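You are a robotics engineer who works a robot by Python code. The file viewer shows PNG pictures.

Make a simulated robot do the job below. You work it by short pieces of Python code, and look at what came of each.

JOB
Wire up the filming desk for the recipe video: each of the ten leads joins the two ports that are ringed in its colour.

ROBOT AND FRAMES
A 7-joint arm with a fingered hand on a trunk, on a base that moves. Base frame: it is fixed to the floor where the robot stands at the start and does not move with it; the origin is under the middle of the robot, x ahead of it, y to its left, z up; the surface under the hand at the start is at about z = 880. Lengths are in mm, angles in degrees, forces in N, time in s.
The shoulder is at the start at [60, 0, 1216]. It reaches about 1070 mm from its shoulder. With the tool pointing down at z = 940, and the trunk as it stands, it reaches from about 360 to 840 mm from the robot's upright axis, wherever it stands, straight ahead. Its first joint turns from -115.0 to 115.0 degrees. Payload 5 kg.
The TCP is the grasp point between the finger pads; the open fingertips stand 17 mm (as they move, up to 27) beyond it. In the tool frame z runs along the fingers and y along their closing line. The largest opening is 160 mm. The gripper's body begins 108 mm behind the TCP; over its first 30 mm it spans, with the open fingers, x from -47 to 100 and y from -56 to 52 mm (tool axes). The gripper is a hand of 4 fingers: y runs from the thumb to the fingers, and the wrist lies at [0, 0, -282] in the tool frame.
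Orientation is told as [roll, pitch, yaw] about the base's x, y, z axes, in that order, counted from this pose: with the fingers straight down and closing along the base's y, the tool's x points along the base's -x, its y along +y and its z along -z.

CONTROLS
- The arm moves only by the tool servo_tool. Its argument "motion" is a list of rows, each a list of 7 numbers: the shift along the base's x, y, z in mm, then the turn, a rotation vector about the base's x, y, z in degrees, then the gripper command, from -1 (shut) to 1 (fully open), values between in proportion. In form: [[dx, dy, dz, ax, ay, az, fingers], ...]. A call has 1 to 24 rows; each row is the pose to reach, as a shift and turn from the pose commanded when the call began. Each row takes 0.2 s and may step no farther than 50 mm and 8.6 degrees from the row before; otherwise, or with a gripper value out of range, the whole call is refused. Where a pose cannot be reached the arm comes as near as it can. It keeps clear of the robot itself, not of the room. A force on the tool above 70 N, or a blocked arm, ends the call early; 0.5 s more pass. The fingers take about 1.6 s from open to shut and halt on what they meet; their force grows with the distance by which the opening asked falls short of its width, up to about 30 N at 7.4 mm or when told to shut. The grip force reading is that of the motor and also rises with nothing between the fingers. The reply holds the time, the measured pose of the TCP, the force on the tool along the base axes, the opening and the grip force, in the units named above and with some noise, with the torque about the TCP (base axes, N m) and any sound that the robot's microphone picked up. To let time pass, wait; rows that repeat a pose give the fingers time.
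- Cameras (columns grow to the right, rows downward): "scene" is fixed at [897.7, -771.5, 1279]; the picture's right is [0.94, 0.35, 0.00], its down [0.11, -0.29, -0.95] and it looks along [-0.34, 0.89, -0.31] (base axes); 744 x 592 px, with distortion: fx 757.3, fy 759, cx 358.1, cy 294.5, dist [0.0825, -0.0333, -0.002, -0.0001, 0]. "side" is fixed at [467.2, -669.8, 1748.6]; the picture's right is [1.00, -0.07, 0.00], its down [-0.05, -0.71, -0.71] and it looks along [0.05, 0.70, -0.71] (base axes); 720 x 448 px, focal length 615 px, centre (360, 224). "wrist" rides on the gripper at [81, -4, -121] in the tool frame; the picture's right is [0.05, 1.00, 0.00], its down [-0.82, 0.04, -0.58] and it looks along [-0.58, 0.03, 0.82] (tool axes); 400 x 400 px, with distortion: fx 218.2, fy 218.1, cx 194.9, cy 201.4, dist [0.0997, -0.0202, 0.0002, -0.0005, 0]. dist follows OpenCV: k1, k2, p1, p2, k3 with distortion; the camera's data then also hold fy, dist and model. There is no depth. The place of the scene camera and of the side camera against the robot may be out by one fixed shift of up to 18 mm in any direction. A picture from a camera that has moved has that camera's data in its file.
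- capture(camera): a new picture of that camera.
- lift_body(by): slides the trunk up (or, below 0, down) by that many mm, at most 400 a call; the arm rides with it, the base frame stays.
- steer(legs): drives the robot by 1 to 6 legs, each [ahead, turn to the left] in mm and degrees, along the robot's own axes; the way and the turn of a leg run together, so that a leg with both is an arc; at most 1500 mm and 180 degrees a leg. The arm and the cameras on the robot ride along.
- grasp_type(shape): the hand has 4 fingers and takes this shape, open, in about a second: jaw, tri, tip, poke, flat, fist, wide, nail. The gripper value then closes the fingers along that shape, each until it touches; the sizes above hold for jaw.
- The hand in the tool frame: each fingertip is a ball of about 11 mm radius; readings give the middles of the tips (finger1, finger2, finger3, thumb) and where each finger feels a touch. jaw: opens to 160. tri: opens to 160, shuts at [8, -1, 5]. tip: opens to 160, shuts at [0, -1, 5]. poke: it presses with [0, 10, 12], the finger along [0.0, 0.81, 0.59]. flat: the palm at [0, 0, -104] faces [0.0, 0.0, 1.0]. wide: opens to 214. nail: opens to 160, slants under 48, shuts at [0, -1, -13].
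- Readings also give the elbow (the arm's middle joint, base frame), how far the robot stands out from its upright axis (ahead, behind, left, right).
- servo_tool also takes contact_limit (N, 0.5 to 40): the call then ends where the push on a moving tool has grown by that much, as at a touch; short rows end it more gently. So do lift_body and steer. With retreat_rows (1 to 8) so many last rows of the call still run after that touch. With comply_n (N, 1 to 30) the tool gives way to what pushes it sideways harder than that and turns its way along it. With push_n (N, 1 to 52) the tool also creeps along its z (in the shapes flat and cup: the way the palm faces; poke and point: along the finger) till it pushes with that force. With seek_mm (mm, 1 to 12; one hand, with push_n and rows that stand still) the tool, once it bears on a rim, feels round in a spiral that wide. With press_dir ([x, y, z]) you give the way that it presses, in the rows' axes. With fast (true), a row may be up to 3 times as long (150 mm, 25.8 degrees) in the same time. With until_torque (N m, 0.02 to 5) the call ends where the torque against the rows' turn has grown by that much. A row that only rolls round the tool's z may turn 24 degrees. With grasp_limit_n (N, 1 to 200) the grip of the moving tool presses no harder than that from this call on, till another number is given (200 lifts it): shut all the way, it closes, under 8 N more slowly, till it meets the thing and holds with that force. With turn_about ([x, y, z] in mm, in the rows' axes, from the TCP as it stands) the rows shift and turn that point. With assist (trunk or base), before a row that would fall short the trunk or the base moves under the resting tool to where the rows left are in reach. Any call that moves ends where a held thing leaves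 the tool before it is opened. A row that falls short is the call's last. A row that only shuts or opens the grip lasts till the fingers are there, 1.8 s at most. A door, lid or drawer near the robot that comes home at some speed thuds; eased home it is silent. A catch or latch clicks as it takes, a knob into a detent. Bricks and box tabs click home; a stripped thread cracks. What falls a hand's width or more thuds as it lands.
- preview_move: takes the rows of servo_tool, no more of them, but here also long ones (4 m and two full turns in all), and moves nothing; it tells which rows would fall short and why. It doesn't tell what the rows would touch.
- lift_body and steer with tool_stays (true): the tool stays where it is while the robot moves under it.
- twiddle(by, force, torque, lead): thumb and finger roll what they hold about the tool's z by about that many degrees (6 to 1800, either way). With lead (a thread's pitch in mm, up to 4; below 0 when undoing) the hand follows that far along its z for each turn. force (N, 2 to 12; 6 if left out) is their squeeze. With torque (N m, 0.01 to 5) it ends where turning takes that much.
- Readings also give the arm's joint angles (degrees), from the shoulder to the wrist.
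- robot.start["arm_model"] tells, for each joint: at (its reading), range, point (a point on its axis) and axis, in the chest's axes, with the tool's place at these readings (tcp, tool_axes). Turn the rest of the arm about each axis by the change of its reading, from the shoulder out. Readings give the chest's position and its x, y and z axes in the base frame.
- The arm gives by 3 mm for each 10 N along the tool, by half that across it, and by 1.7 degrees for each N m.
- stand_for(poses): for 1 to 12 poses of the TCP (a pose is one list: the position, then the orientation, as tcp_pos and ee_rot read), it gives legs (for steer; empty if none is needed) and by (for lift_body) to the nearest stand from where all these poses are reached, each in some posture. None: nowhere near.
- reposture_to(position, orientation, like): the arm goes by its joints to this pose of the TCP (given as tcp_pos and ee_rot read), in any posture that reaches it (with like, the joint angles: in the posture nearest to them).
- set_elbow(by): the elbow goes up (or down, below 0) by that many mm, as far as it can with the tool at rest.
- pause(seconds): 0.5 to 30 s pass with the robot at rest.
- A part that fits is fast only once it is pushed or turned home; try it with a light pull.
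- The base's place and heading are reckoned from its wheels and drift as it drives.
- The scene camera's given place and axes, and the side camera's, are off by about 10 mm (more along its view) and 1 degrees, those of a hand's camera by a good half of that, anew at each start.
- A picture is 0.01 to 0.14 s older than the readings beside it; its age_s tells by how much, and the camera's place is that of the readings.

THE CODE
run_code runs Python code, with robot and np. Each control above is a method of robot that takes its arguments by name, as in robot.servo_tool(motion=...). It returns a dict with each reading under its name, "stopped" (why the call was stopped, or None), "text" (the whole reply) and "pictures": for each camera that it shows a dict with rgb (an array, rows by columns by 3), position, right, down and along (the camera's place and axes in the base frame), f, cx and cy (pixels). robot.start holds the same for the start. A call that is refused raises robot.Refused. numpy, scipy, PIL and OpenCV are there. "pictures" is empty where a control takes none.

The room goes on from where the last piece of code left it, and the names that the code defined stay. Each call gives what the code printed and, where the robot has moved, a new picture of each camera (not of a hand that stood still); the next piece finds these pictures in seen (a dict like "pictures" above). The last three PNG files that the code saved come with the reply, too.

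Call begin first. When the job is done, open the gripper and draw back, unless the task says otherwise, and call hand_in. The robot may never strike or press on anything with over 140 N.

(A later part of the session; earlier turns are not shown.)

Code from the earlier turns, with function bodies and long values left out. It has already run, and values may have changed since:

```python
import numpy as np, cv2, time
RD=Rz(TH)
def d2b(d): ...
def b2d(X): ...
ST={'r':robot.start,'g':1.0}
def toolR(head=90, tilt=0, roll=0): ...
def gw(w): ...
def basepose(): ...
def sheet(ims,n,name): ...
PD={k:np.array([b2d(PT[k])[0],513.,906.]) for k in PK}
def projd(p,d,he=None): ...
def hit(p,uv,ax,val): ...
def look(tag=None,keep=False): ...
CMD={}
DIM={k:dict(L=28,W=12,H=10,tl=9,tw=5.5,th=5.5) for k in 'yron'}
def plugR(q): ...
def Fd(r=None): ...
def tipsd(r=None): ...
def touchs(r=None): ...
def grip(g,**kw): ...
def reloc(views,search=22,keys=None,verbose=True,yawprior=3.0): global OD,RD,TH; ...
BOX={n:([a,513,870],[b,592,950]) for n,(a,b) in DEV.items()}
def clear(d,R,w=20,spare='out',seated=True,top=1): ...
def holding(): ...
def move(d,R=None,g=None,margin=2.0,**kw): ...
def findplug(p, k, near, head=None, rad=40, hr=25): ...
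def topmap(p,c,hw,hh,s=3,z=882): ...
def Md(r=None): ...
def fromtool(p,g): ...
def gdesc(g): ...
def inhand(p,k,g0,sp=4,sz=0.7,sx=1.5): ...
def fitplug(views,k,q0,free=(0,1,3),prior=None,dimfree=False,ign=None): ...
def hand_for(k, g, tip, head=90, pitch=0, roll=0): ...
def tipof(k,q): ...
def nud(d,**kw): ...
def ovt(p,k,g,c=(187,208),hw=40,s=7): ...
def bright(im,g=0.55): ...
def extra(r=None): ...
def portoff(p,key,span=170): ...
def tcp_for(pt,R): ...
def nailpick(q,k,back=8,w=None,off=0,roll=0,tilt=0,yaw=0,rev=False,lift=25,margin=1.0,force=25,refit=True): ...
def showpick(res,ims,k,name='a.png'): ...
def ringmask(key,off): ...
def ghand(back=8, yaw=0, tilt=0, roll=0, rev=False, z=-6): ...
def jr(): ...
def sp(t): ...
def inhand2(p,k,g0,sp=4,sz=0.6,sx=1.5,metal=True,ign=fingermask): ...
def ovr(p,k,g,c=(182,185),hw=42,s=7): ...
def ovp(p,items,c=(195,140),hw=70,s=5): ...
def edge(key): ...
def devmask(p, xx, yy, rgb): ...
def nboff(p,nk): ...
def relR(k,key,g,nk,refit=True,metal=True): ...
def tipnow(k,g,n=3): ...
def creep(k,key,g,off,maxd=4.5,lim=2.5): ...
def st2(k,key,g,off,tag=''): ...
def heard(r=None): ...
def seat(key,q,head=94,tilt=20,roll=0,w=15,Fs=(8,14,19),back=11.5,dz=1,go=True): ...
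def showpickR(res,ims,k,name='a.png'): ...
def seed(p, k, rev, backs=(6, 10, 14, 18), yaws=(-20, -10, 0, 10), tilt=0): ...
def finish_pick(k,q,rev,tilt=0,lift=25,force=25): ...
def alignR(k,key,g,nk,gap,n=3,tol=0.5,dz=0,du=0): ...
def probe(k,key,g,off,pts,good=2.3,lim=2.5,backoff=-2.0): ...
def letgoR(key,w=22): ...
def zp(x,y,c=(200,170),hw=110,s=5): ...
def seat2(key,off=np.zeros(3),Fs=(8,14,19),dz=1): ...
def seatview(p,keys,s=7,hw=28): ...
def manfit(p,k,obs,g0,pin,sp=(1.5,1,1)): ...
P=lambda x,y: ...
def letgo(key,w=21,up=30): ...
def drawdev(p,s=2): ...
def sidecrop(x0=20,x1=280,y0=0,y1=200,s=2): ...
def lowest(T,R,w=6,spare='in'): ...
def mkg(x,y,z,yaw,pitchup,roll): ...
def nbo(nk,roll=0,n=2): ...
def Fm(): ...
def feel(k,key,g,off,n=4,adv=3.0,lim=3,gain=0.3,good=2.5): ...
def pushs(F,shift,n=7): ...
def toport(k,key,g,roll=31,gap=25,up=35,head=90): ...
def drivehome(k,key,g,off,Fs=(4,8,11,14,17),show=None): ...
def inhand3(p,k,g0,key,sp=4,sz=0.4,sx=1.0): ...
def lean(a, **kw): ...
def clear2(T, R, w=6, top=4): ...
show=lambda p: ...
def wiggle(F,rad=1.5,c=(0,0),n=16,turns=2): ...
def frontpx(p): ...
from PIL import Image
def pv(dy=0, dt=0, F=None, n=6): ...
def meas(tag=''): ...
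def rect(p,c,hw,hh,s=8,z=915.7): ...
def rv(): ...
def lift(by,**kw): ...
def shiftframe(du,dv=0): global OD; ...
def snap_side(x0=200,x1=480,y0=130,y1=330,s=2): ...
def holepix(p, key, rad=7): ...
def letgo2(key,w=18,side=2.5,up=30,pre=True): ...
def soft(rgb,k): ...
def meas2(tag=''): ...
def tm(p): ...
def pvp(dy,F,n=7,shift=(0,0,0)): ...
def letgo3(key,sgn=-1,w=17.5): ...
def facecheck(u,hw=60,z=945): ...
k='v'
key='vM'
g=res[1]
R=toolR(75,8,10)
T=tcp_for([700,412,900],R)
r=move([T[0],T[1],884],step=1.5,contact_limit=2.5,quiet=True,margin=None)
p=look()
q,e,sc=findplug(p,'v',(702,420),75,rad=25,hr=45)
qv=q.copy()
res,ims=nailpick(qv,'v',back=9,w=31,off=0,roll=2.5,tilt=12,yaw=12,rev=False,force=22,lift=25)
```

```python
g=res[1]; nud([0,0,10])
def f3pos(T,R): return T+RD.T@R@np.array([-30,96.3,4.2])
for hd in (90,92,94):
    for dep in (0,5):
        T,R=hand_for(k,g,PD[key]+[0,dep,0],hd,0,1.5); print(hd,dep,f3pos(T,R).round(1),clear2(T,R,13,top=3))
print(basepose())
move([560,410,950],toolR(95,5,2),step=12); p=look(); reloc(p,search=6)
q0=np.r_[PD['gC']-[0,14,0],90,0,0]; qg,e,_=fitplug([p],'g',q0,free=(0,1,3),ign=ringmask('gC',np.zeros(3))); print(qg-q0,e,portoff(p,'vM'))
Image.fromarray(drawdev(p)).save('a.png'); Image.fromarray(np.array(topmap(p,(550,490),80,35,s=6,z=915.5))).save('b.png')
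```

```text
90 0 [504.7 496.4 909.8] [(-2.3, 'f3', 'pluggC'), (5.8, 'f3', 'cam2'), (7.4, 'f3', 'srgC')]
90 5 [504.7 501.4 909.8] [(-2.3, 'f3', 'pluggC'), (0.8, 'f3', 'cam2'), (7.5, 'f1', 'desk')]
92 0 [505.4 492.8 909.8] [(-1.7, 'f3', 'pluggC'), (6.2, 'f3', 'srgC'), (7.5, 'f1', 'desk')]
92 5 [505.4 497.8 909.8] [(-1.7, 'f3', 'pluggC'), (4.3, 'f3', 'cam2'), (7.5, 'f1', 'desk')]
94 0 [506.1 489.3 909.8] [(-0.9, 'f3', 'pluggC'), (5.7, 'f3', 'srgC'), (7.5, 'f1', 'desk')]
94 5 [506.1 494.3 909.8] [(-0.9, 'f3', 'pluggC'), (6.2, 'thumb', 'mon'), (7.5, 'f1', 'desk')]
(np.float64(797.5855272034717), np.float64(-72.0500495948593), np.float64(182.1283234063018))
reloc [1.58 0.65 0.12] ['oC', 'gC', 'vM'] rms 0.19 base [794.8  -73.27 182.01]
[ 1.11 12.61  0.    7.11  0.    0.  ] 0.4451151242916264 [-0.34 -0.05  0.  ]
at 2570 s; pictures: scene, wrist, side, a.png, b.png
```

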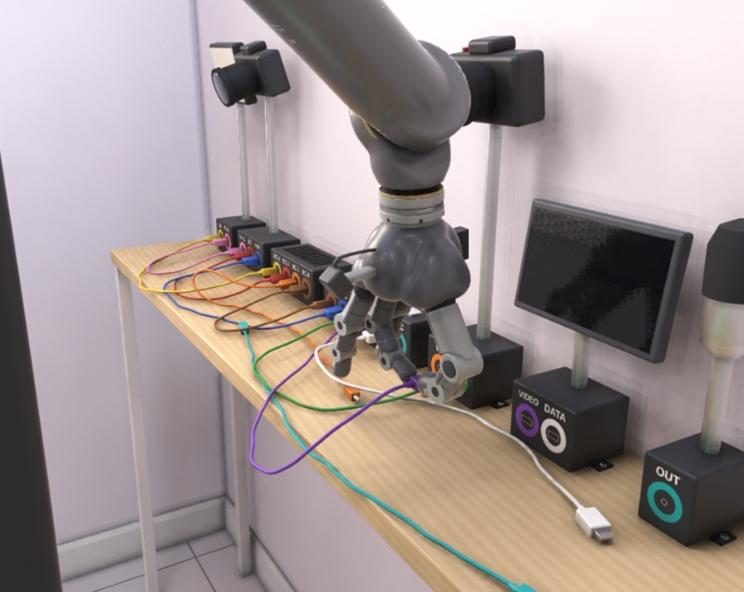

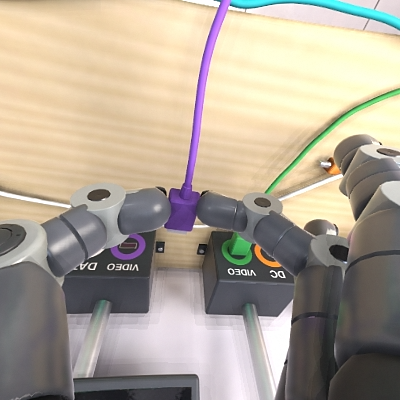

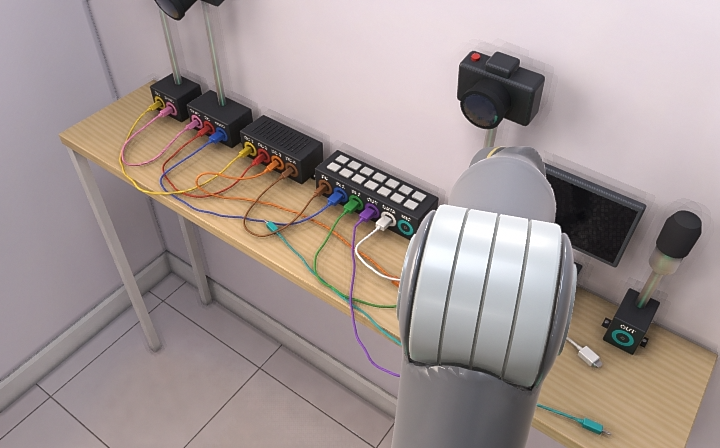

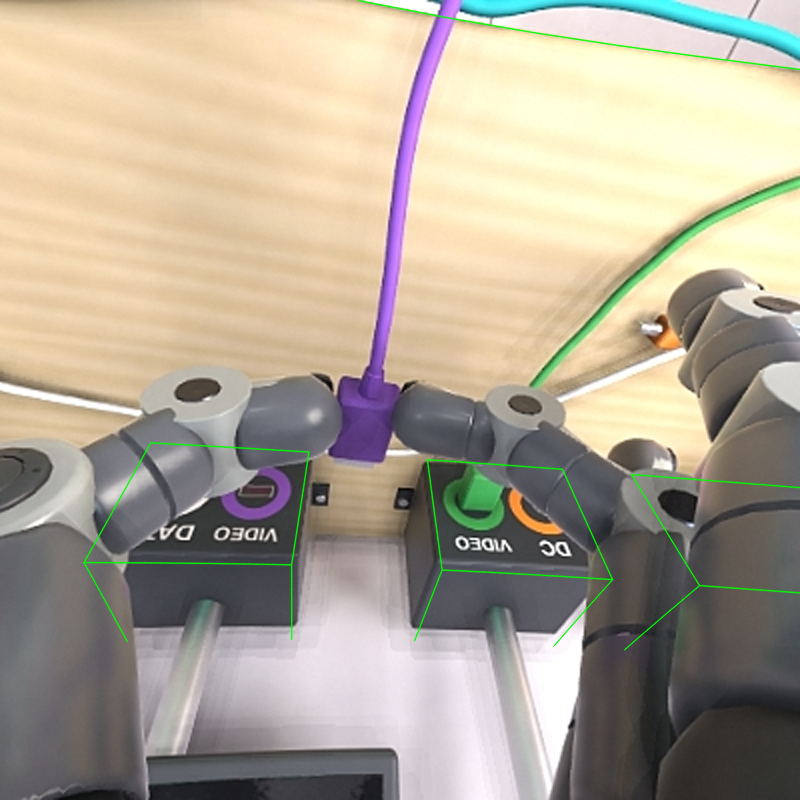

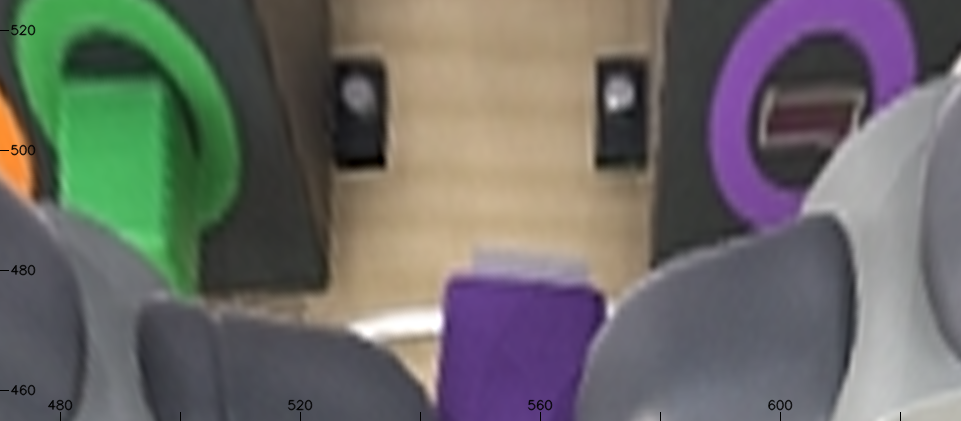

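```python
T,R=hand_for(k,g,PD[key]+[3,-35,12],96,0,1.5); move(T,R,step=8,astep=4)
T,R=hand_for(k,g,PD[key]+[1,-16,0],96,0,1.5); print(clear2(T,R,13)); r=move(T,R,step=3,contact_limit=2.5,margin=None); print(Fd(),touchs(),ST['r']['finger_force'])
p=look(); g2,qq,e=inhand3(p,k,g,key,sp=1.5,sz=0.3); print(gdesc(g2),e,qq, portoff(p,key))
sheet([ovt(p,k,g2,c=(185,222),hw=40,s=7),cv2.resize(np.ascontiguousarray(p['rgb'][90:290,200:400][::-1,::-1]),(560,560),interpolation=cv2.INTER_CUBIC)],2,'a.png')
```

```text
[(7.5, 'f1', 'desk'), (8.1, 'f3', 'pluggC'), (8.3, 'f3', 'srgC'), (25.6, 'thumb', 'mon')]
[ 0.74  1.14 -0.4 ] [None, [1.5, 7.7, -11.4], None, [-1.1, -11.6, -11.1]] 10.2
centre(tool) [-8.76 -3.48 -5.69] yaw -10.1 pitchup 2.1 roll -1.8 0.32649833004014833 [608.68 473.47 911.32  94.06  13.24   2.46] None
at 2575 s; pictures: scene, wrist, side, a.png
```

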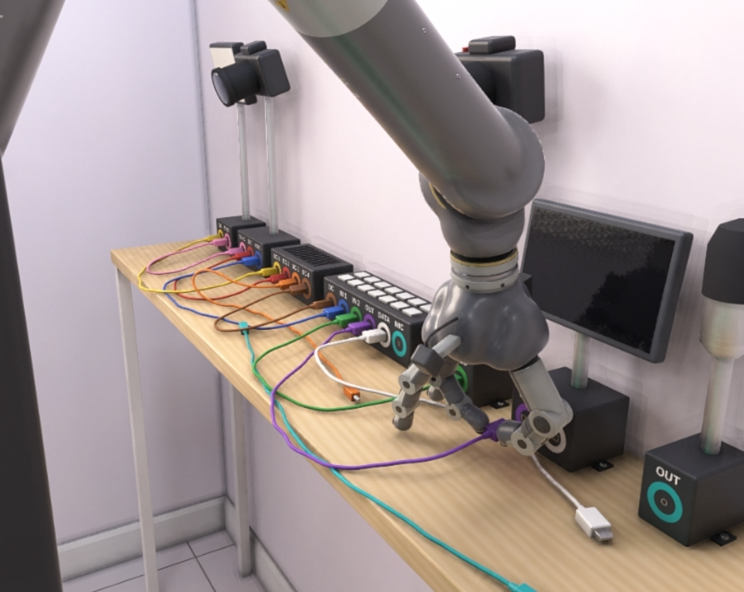

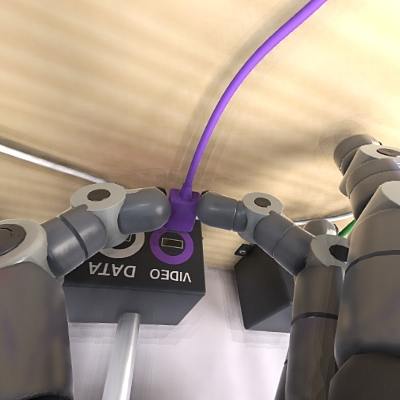

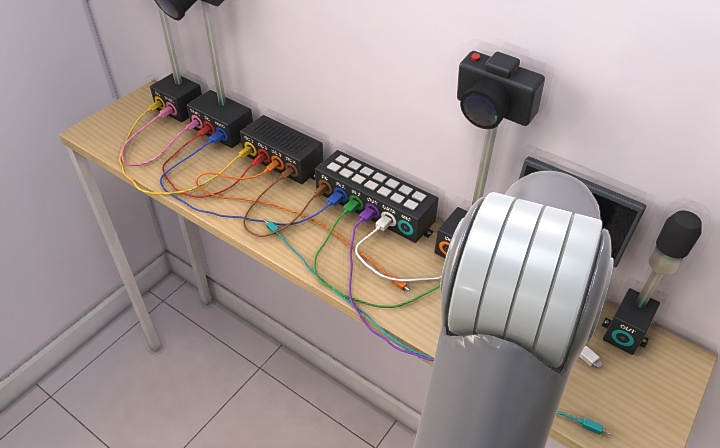

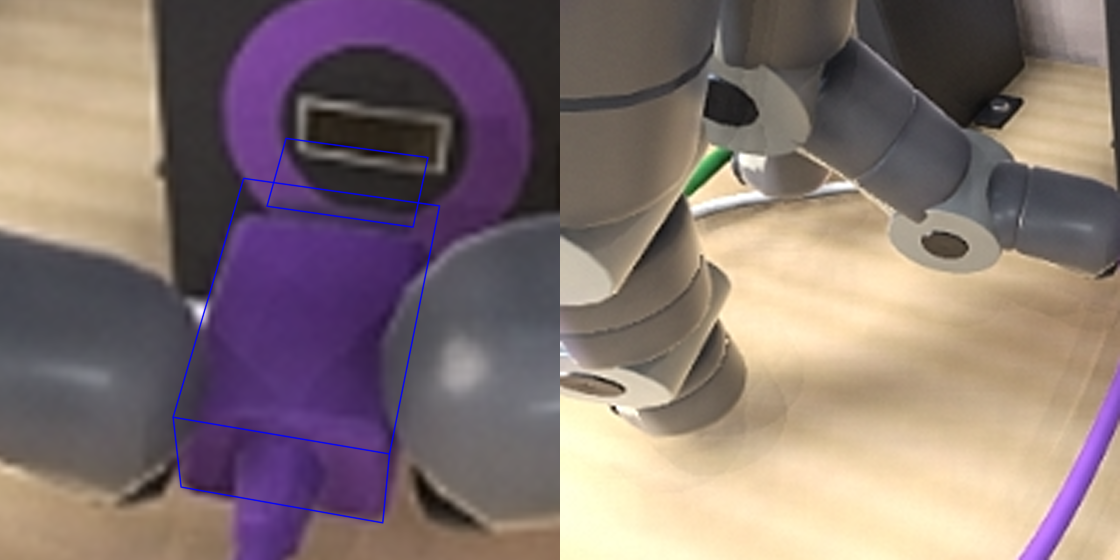

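```python
from scipy.ndimage import map_coordinates
def slotpix(p,key,hw=None,hh=2.9):
    hw=hw or DIM[key[0]]['tw']/2+0.7; gray=cv2.GaussianBlur(np.asarray(p['rgb'],np.float32)[...,1],(0,0),0.5); s_=np.linspace(-0.85,0.85,9); best=None
    def fr(c,d,sides):
        a,b=hw+d,hh+d; S=[np.c_[s_*hw,0*s_,0*s_+b],np.c_[s_*hw,0*s_,0*s_-b],np.c_[0*s_+a,0*s_,s_*hh],np.c_[0*s_-a,0*s_,s_*hh]]
        uv=projd(p,c+np.vstack([S[i] for i in sides])); return map_coordinates(gray,[uv[:,1],uv[:,0]],order=1)
    for step,rng,c0 in ((0.5,4,None),(0.1,0.5,1)):
        c0=PD[key] if c0 is None else best[1]
        for du in np.arange(-rng,rng+.01,step):
            for dz in np.arange(-rng,rng+.01,step):
                c=c0+[du,0,dz]; sd=(0,1,2,3); s=np.mean(np.clip(fr(c,0,sd)-0.5*fr(c,1.6,sd)-0.5*fr(c,-1.5,sd),-10,60))
                if best is None or s>best[0]: best=(s,c)
    return best[1]-PD[key],best[0]
o,s_=slotpix(p,key); print(o,s_,tipof(k,fromtool(p,g))-PD[key]); ims=[ovt(p,k,g,c=(185,222),hw=40,s=7)]
t=tipof(k,fromtool(p,g))-PD[key]-o; r=nud([-t[0],-8-t[1],-t[2]],step=1.5,contact_limit=2); print(r['stopped'],Fd(),touchs())
p=look(); o,s_=slotpix(p,key); print(o,s_,tipof(k,fromtool(p,g))-PD[key]); ims.append(ovt(p,k,g,c=(185,222),hw=40,s=7)); sheet(ims,2,'a.png'); print(tipsd())
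```

```text
[-2.1  0.  -1. ] 43.02018 [ -0.65 -16.51  -0.33]
None [-0.56 -0.73  0.4 ] [None, [0.8, 8.3, -11.5], None, [-3.0, -11.5, -11.3]]
[-2.   0.   0.3] 34.862007 [-1.53 -7.36 -0.48]
[[522.03 423.33 896.92]
 [591.64 468.18 916.29]
 [505.13 478.01 909.78]
 [627.3  476.69 916.86]]
at 2577 s; pictures: scene, wrist, side, a.png
```

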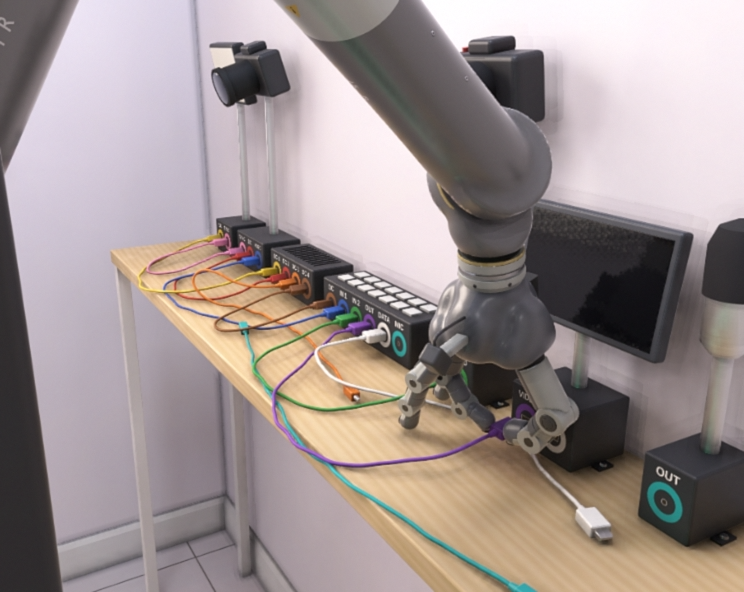

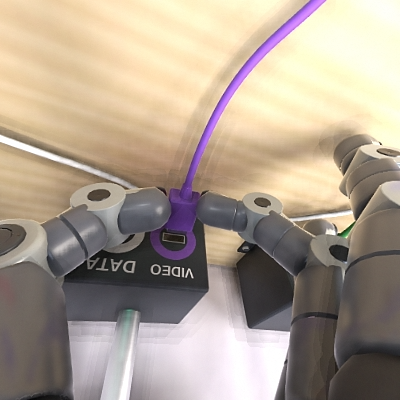

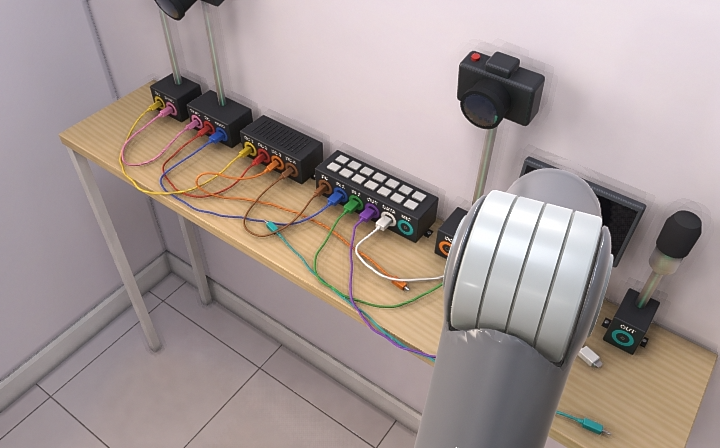

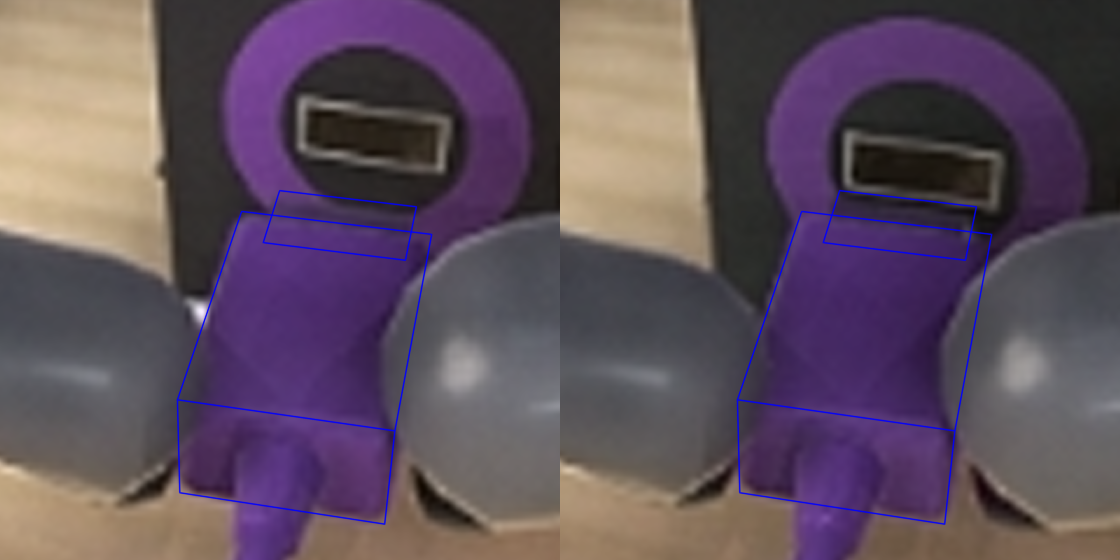

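```python
off=np.array([-2.0,0,0.0])
t=tipnow(k,g,1)-PD[key]-off; r=nud([0.3-t[0],-2.5-t[1],-t[2]],step=1,contact_limit=2); st2(k,key,g,off,'near'); print(r['stopped'],touchs()); ims=[ovt(look(),k,g,c=(185,222),hw=40,s=7)]
if touchs()[2] is None:
    t=creep(k,key,g,off,maxd=5,lim=2.5); print(touchs())
ims.append(ovt(look(),k,g,c=(185,222),hw=40,s=7)); sheet(ims,2,'a.png'); print(tipsd())
```

```text
near tip [ 0.31 -6.05 -0.66] F [ 0.87 -1.36 -1.2 ] M [-0.   -0.09  0.14] [1, 2, 3] w 11.8 19.9 ["stopped in row 4: the force on the tool changed by as much as was asked; the commanded pose now lies on the row's line, as far along as the tool got"]
stopped in row 4: the force on the tool changed by as much as was asked; the commanded pose now lies on the row's line, as far along as the tool got [None, [1.5, 7.7, -10.3], [-36.8, 104.3, 11.8], [-1.5, -12.2, -10.1]]
[[521.9  423.06 897.15]
 [591.94 468.87 916.73]
 [507.93 479.48 909.45]
 [627.67 477.77 918.78]]
at 2578 s; pictures: scene, wrist, side, a.png
```

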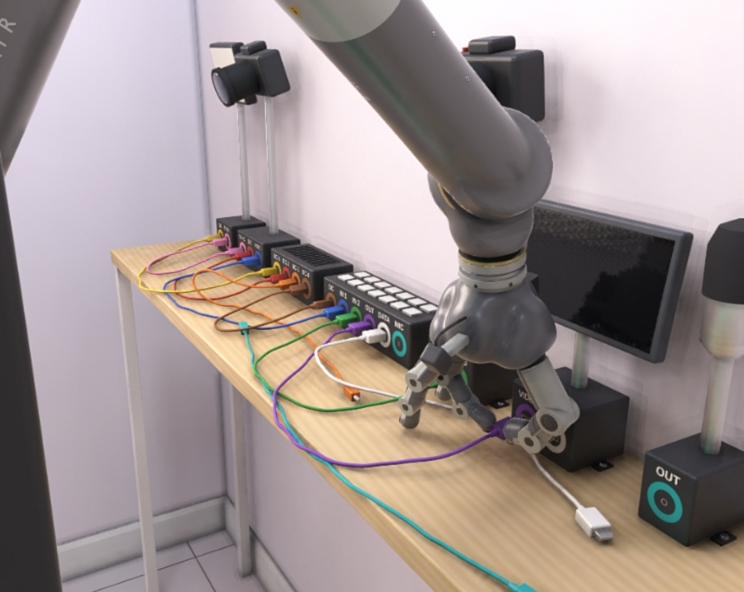

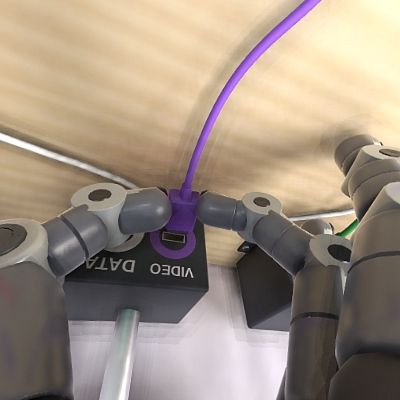

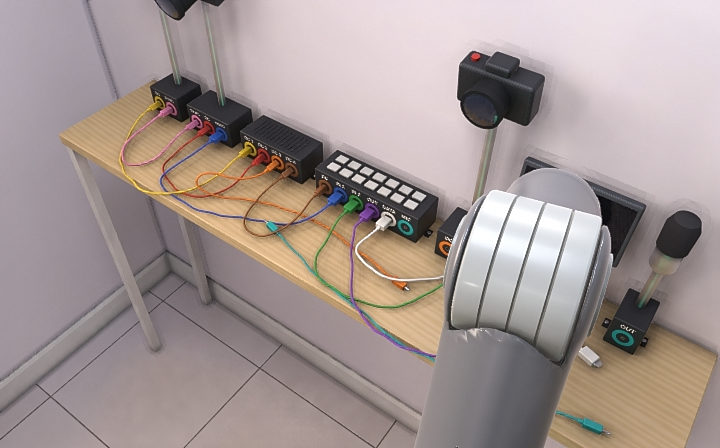

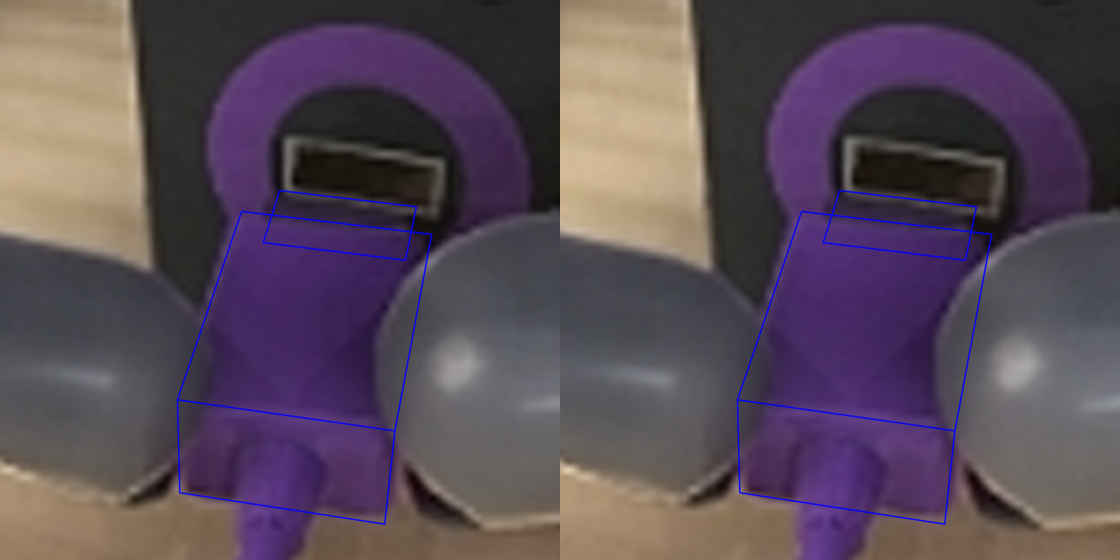

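```python
print(ST['r']['fingertips'])
for i in range(5):
    r=nud([0,0.7,0],step=0.7); F=Fm(); print(b2d(ST['r']['tcp_pos']).round(1),F,Md(),ST['r']['fingertips'][2],touchs()[2],ST['r']['finger_force'])
    if np.linalg.norm(F)>4.5: break
p=look(); Image.fromarray(np.array(ovt(p,k,g,c=(185,222),hw=40,s=7))).save('a.png')
```

```text
[[29.5, 94.6, 5.1], [-0.3, 15.8, -11.9], [-29.9, 93.7, 4.8], [-0.2, -20.9, -15.5]]
[606.5 475.3 904.7] [ 0.55 -1.75 -0.8 ] [ 0.   -0.04  0.25] [-29.9, 95.1, 3.4] [-37.3, 103.8, 12.8] 21.8
[606.5 476.1 903. ] [ 1.09 -3.65  0.1 ] [-0.03 -0.05  0.38] [-29.9, 95.1, 3.4] [-36.8, 104.7, 10.6] 21.8
[606.5 476.3 902.8] [ 1.37 -4.46 -0.8 ] [ 0.01 -0.03  0.4 ] [-29.9, 95.1, 3.4] [-37.6, 103.4, 10.5] 21.7
at 2581 s; pictures: scene, wrist, side, a.png
```

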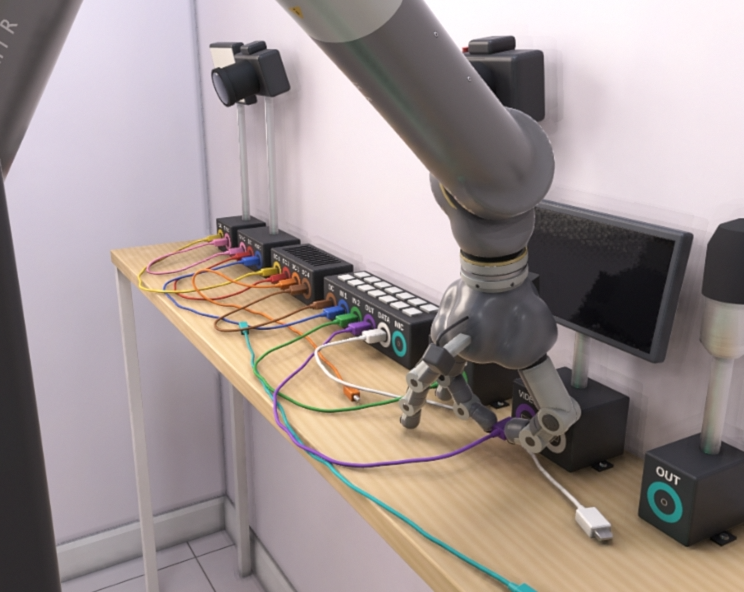

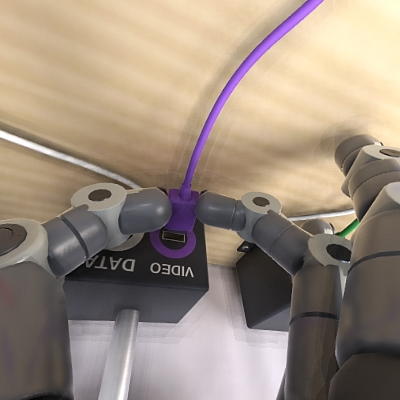

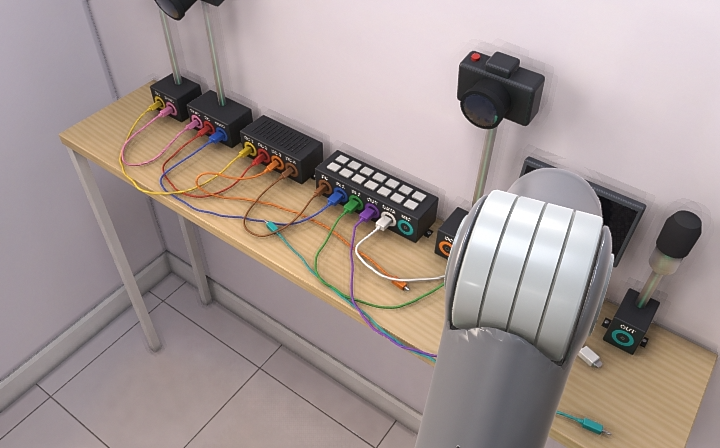

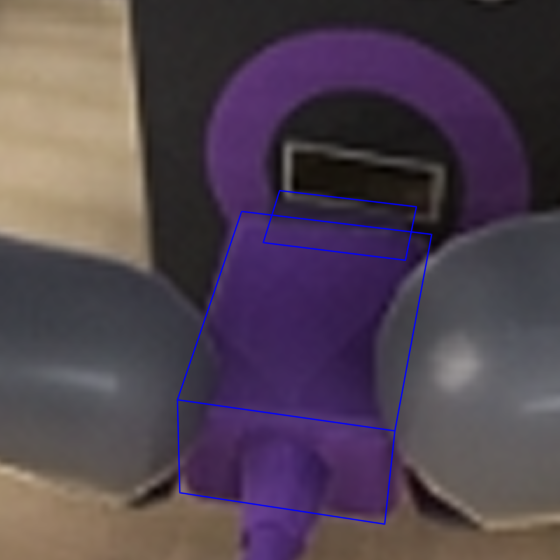

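```python
nud([2,-25,3],step=4); print(Fd(),touchs()); nud([10,-15,20],step=6)
R=toolR(25,8,9); T=tcp_for([690,398,915],R); print(clear(T,R,13,'in'))
move([670,410,930],toolR(90,8,6),step=10); move([690,392,925],R,step=8,astep=5); move(T,R,step=5)
p=look(); g,qq,e=inhand(p,k,g,sp=1.5,sz=0.3); print(gdesc(g),e,qq)
r=move([T[0],T[1],880],step=1.5,contact_limit=2.5,quiet=True,margin=None); print(b2d(r['tcp_pos']),Fd(),touchs(),fromtool(look(),g))
grip(gw(30),grasp_limit_n=200); nud([0,-5,30],step=8); print(extra())
move([690,380,965],toolR(25,0,0)); move([700,395,975],toolR(90,0,0),g=gw(100)); p=look(); reloc(p,search=6); q,e,sc=findplug(p,'v',(698,402),25,rad=25,hr=45); print(q,e,sc); qv=q.copy()
Image.fromarray(topmap(p,(690,410),130,100,s=3)).save('a.png')
move([700,400,1010],toolR(90,25,0)); pA=look(); move([600,380,1080],toolR(90,25,0)); pB=look()
sheet([cv2.resize(pA['rgb'],(700,700),interpolation=cv2.INTER_CUBIC),cv2.resize(pB['rgb'],(700,700),interpolation=cv2.INTER_CUBIC)],2,'b.png')
```

```text
[0.04 0.42 0.2 ] [None, [1.1, 8.2, -10.4], None, [-1.0, -12.1, -12.1]]
(5.5, 'f3', 'mon')
centre(tool) [-8.21 -3.27 -3.42] yaw -6.9 pitchup -11.3 roll -0.2 0.13320099190340864 [700.39 399.22 910.34  18.85  -4.68   9.35]
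[688.73 400.57 883.5 ] [-0.18  0.37 -0.4 ] [[32.3, 94.0, 13.9], [1.6, 8.1, -9.3], None, [-1.0, -12.0, -11.0]] [697.87 400.1  886.79  18.83  -4.75   9.69]
[]
reloc [-1.36 -0.89 -0.18] ['vM', 'wM', 'tM'] rms 0.33 base [798.03 -72.   182.19]
[700.97 402.81 885.45  30.89   0.     0.  ] 0.1813079301803089 0.9249407
SHORT 4.8 0.3
at 2603 s; pictures: scene, wrist, side, a.png, b.png
```

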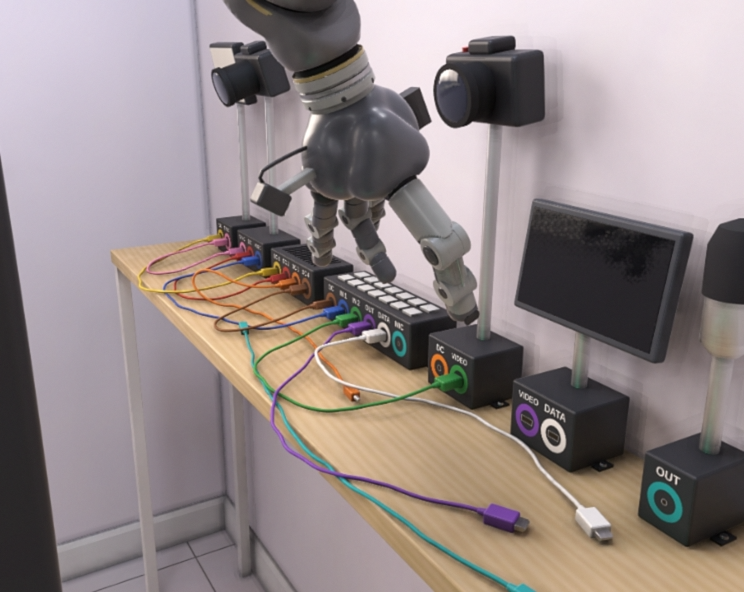

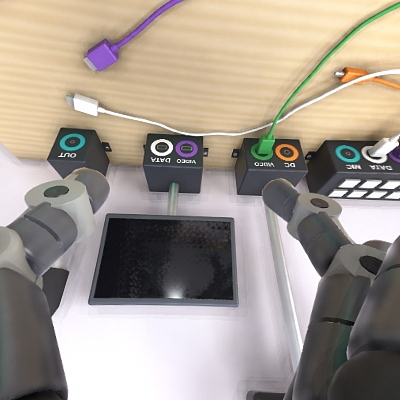

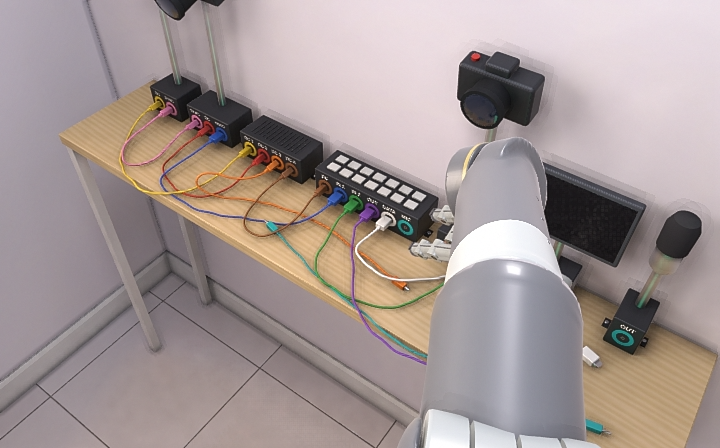

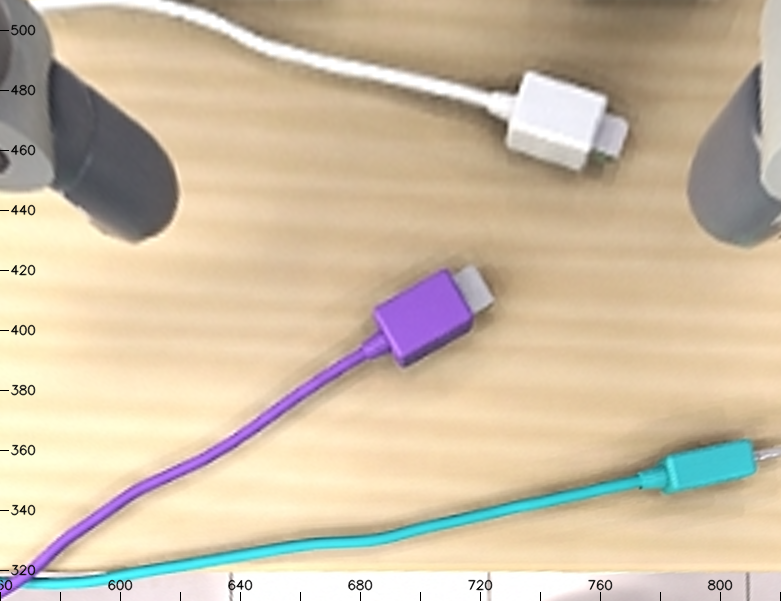

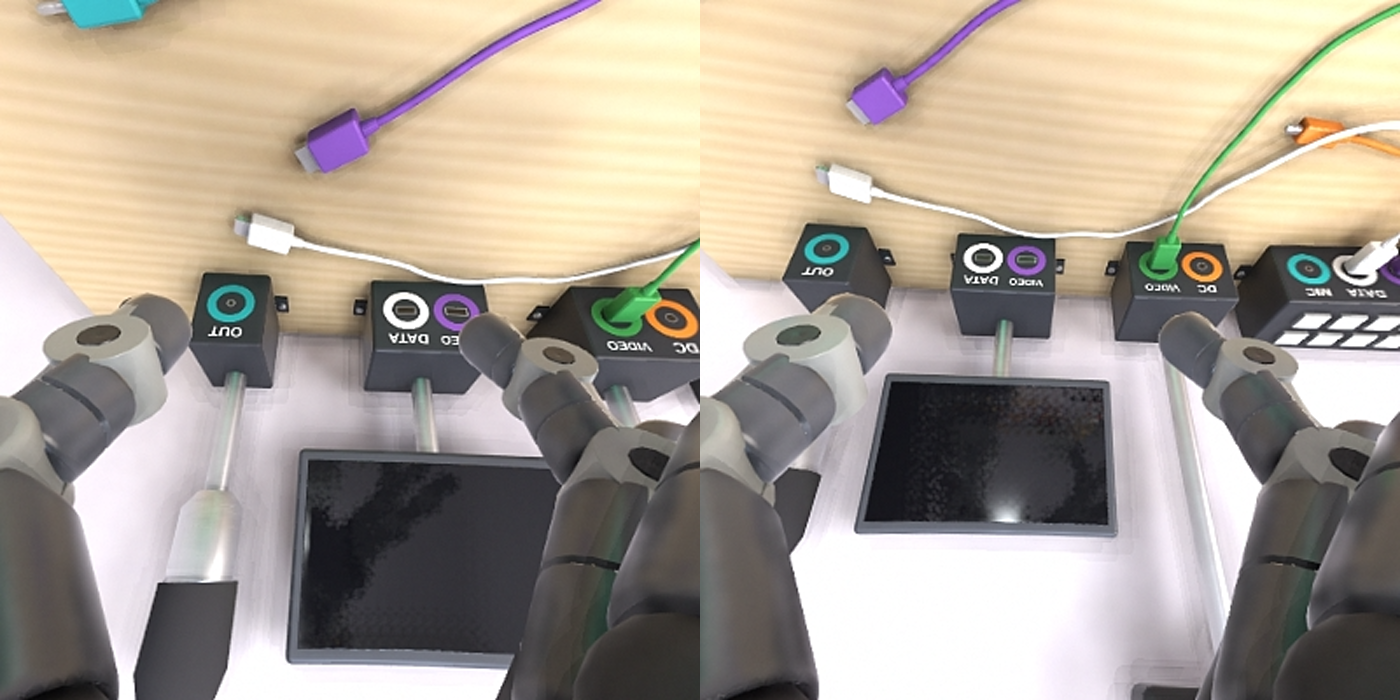

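```python
from scipy.optimize import least_squares
def tri(obs,x0):
    f=lambda x: np.concatenate([projd(p,x[None])[0]-np.array(uv) for p,uv in obs]); s=least_squares(f,np.array(x0,float)); return s.x.round(1),np.abs(s.fun).max().round(2)
c=lambda x,y:((x+0.5)/1.75-0.5,(y+0.5)/1.75-0.5)
print(tri([(pA,c(310,461)),(pB,c(190,382))],[720,550,1010]),tri([(pA,c(300,648)),(pB,c(166,521))],[720,550,1125]))
for v in (545,550,555): print(v,hit(pB,np.array(c(190,382)),1,v).round(1),hit(pB,np.array(c(402,387)),1,v).round(1),hit(pB,np.array(c(166,521)),1,v).round(1),hit(pB,np.array(c(408,524)),1,v).round(1))
s=robot.capture(camera='scene')['pictures']['scene']; print(b2d(s['position']))
def pscene(s,P):
    Xc=(np.array([d2b(a) for a in P])-s['position'])@np.array([s['right'],s['down'],s['along']]).T
    return cv2.projectPoints(Xc,np.zeros(3),np.zeros(3),np.array([[s['f'],0,s['cx']],[0,s.get('fy',s['f']),s['cy']],[0,0,1.]]),np.array(s['dist'],float))[0][:,0]
Rt=RD.T@CMD['R']; T=b2d(ST['r']['tcp_pos'])
G=np.array([[x,-4,z] for x in (0,60,80,100,120) for z in (-100,-120,-140,-160)]+[[0,0,0],[81,-4,-121]])
uv=pscene(s,T+G@Rt.T); im=cv2.resize(np.ascontiguousarray(s['rgb'][110:250,220:400]),None,fx=6,fy=6,interpolation=cv2.INTER_CUBIC)
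for (x,y),gq in zip((uv-[220,110]+0.5)*6,G): cv2.circle(im,(int(x),int(y)),3,(255,0,0),-1); cv2.putText(im,'%d,%d'%(gq[0],gq[2]),(int(x)+4,int(y)),0,0.4,(0,0,255),1)
Image.fromarray(im).save('a.png')
```

```text
(array([ 712.1,  544.3, 1017.5]), np.float64(0.64)) (array([ 711.9,  564. , 1116.8]), np.float64(0.41))
545 [ 712.7  545.  1018.2] [ 540.6  545.  1016.4] [ 705.4  545.  1119.2] [ 543.2  545.  1118.7]
550 [ 714.7  550.  1016. ] [ 539.6  550.  1014.1] [ 707.2  550.  1118.7] [ 542.2  550.  1118.2]
555 [ 716.6  555.  1013.7] [ 538.5  555.  1011.8] [ 709.   555.  1118.2] [ 541.2  555.  1117.6]
[1149.96   28.49 1279.  ]
at 2603 s; pictures: a.png
```

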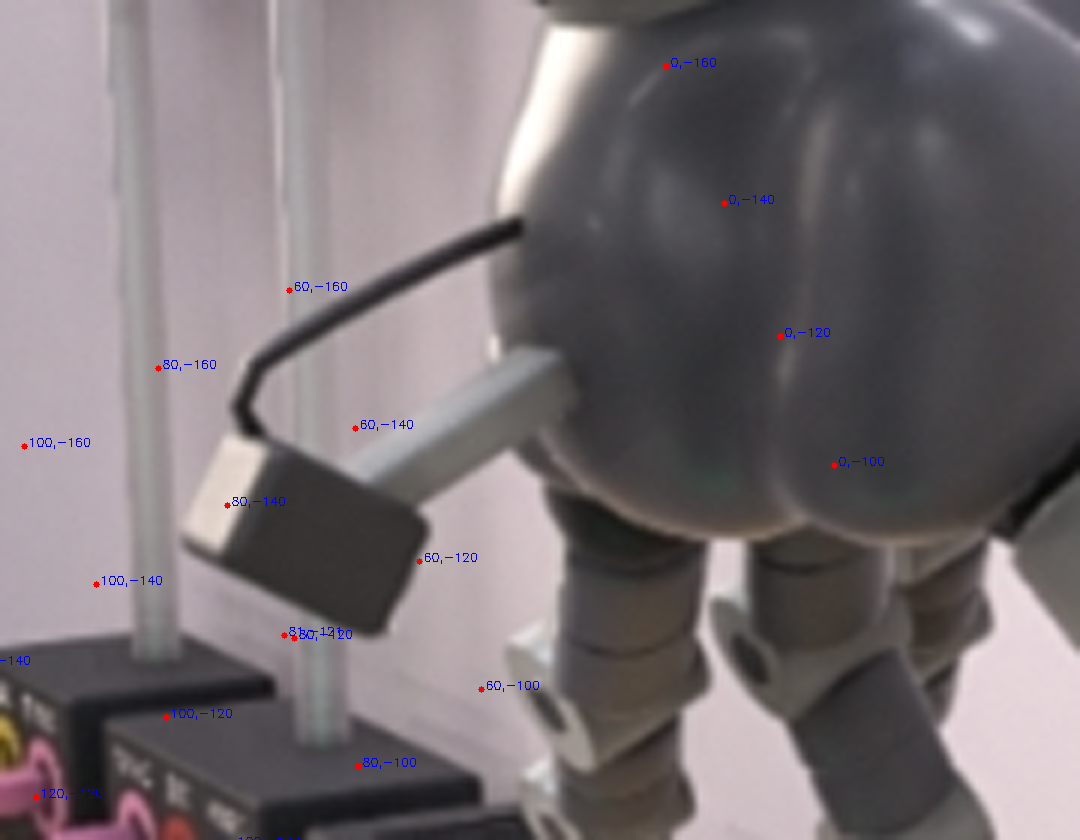

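```python
del BOX['screen']
for i,(z0,z1) in enumerate(((1008,1030),(1030,1050),(1050,1070),(1070,1095),(1095,1130))):
    BOX['screen%d'%i]=([529,542+0.2*(z0-1008),z0],[723,595,z1])
gR=ghand(8,0,-18.5,2.5,True); T,R=hand_for('v',gR,PD['vM']+[0,9,0],90,0,0); print(clear2(T,R,13,top=6))
move([690,385,990],toolR(90,0,0),g=gw(30)); move([690,380,985],toolR(0,0,0)); move([690,385,975],toolR(-90,0,0)); move([692,392,950],toolR(qv[3]-180,-18.5,2.5)); print(jr())
res,ims=nailpick(qv,'v',back=7,w=30,off=0,roll=2.5,tilt=-18.5,yaw=0,rev=True,force=18,lift=25)
showpickR(res,ims,'v'); print(ST['r']['finger_force'])
```

```text
[(-9.6, 'cam', 'screen1'), (-5.6, 'cam', 'screen2'), (-1.1, 'cam', 'screen0'), (4.2, 'f3', 'desk'), (7.0, 'cam', 'screen3'), (12.3, 'thumb', 'mon')]
SHORT 4.9 0.3
([140.0, -340.0], [30.8, 18.5, -51.0, 117.1, -20.0, 55.5, 149.8])
refit [-0.34  0.67] -1.4 0.15
down [695.33 399.73 880.6 ] F [-0.5   0.75  4.2 ] tips [30.12 13.68 11.3  12.87] [None, None, None, -22.3]
shut 14.6 15.6 [None, [-0.9, 7.3, -12.4], None, [-0.2, -11.9, -12.9]]
on desk: centre(tool) [ 7.64 -2.59 -3.31] yaw -179.8 pitchup -18.2 roll 2.6 0.18
lifted : centre(tool) [ 7.95 -2.21 -2.7 ] yaw 179.9 pitchup -16.3 roll 0.6 0.16 w 12.9 [None, [-0.1, 7.2, -12.2], None, [-1.1, -12.3, -12.2]]
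7.4
at 2624 s; pictures: scene, wrist, side, a.png
```

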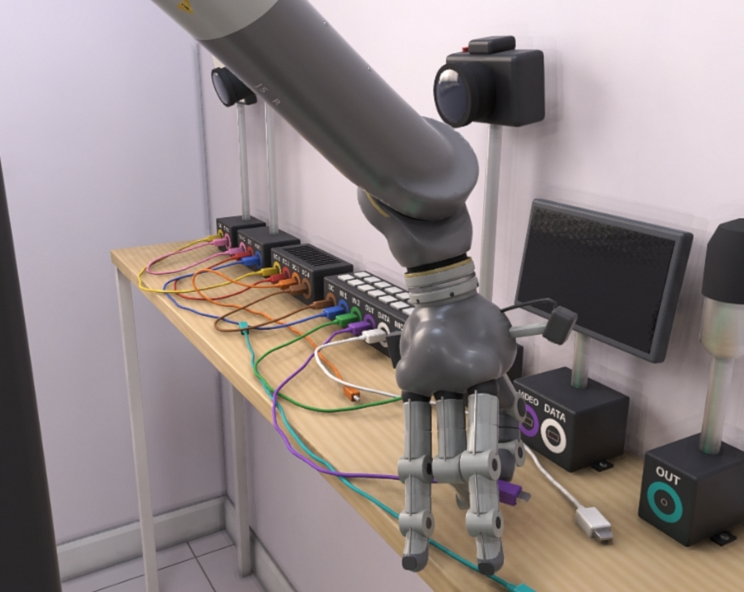

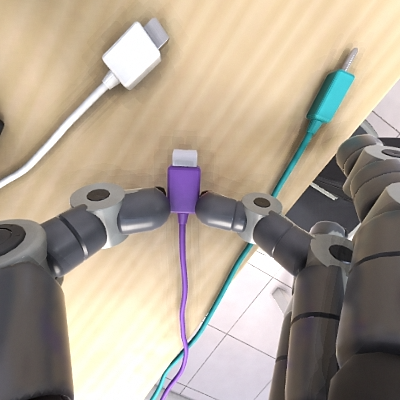

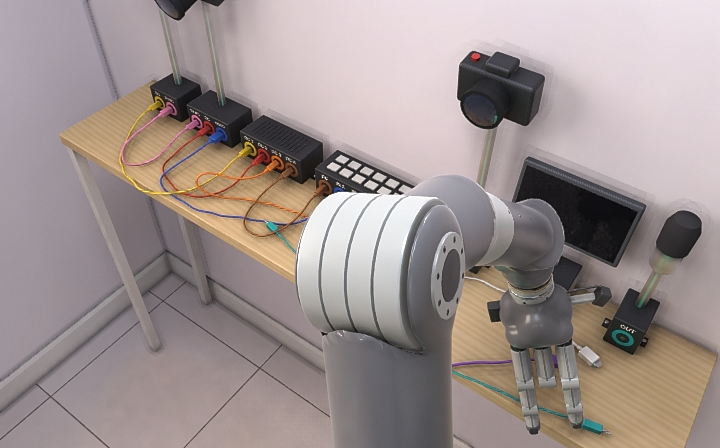

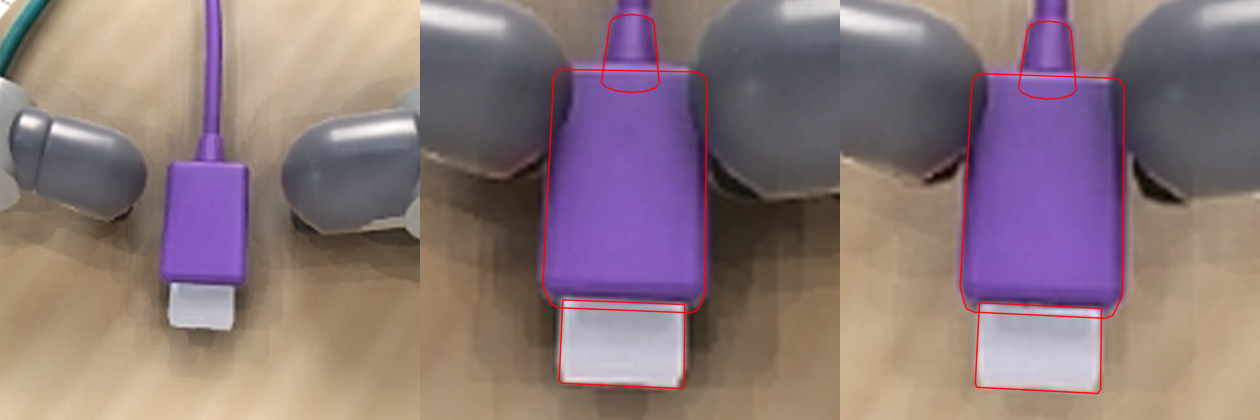

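```python
nud([0,0,15],step=6); g=mkg(7.8,-2.3,-3.0,180,-17.5,1.5)
move([660,405,925],toolR(-110,-17.5,2),step=10,astep=5)
T,R=hand_for(k,g,PD[key]+[0,-60,4],90,0,0); move(T,R,step=8,astep=4); p=look()
g2,qq,e=inhand2(p,k,g,sp=1.0,sz=0.2); print(gdesc(g2),e,ST['r']['finger_force'],b2d(p['position']))
print(portoff(p,key),slotpix(p,key),slotpix(p,'wM'))
ims=[np.array(bright(topmap(p,(620,490),50,32,s=8,z=909.8),0.7))]
T,R=hand_for(k,g,PD[key]+[0,-35,1],90,0,0); move(T,R,step=6,margin=None,contact_limit=3); p=look(); print(portoff(p,key),slotpix(p,key),b2d(p['position']),Fd(),touchs())
ims.append(np.array(bright(topmap(p,(620,490),50,32,s=8,z=909.8),0.7))); sheet(ims,1,'a.png')
```

```text
centre(tool) [ 8.   -2.14 -2.87] yaw -179.5 pitchup -17.3 roll -0.7 0.1611914952979794 8.2 [ 602.11  464.32 1047.8 ]
[-0.97  0.88  0.  ] (array([-1.1,  0. ,  1.4]), np.float32(54.44723)) (array([-1.3,  0. ,  1.7]), np.float32(50.270214))
[-1.15  0.85  0.  ] (array([-1.3,  0. ,  2.9]), np.float32(35.72497)) [ 603.18  488.72 1045.3 ] [-0.34 -0.68  0.1 ] [None, [-0.2, 8.2, -11.1], None, [-0.1, -10.5, -10.8]]
at 2631 s; pictures: scene, wrist, side, a.png
```

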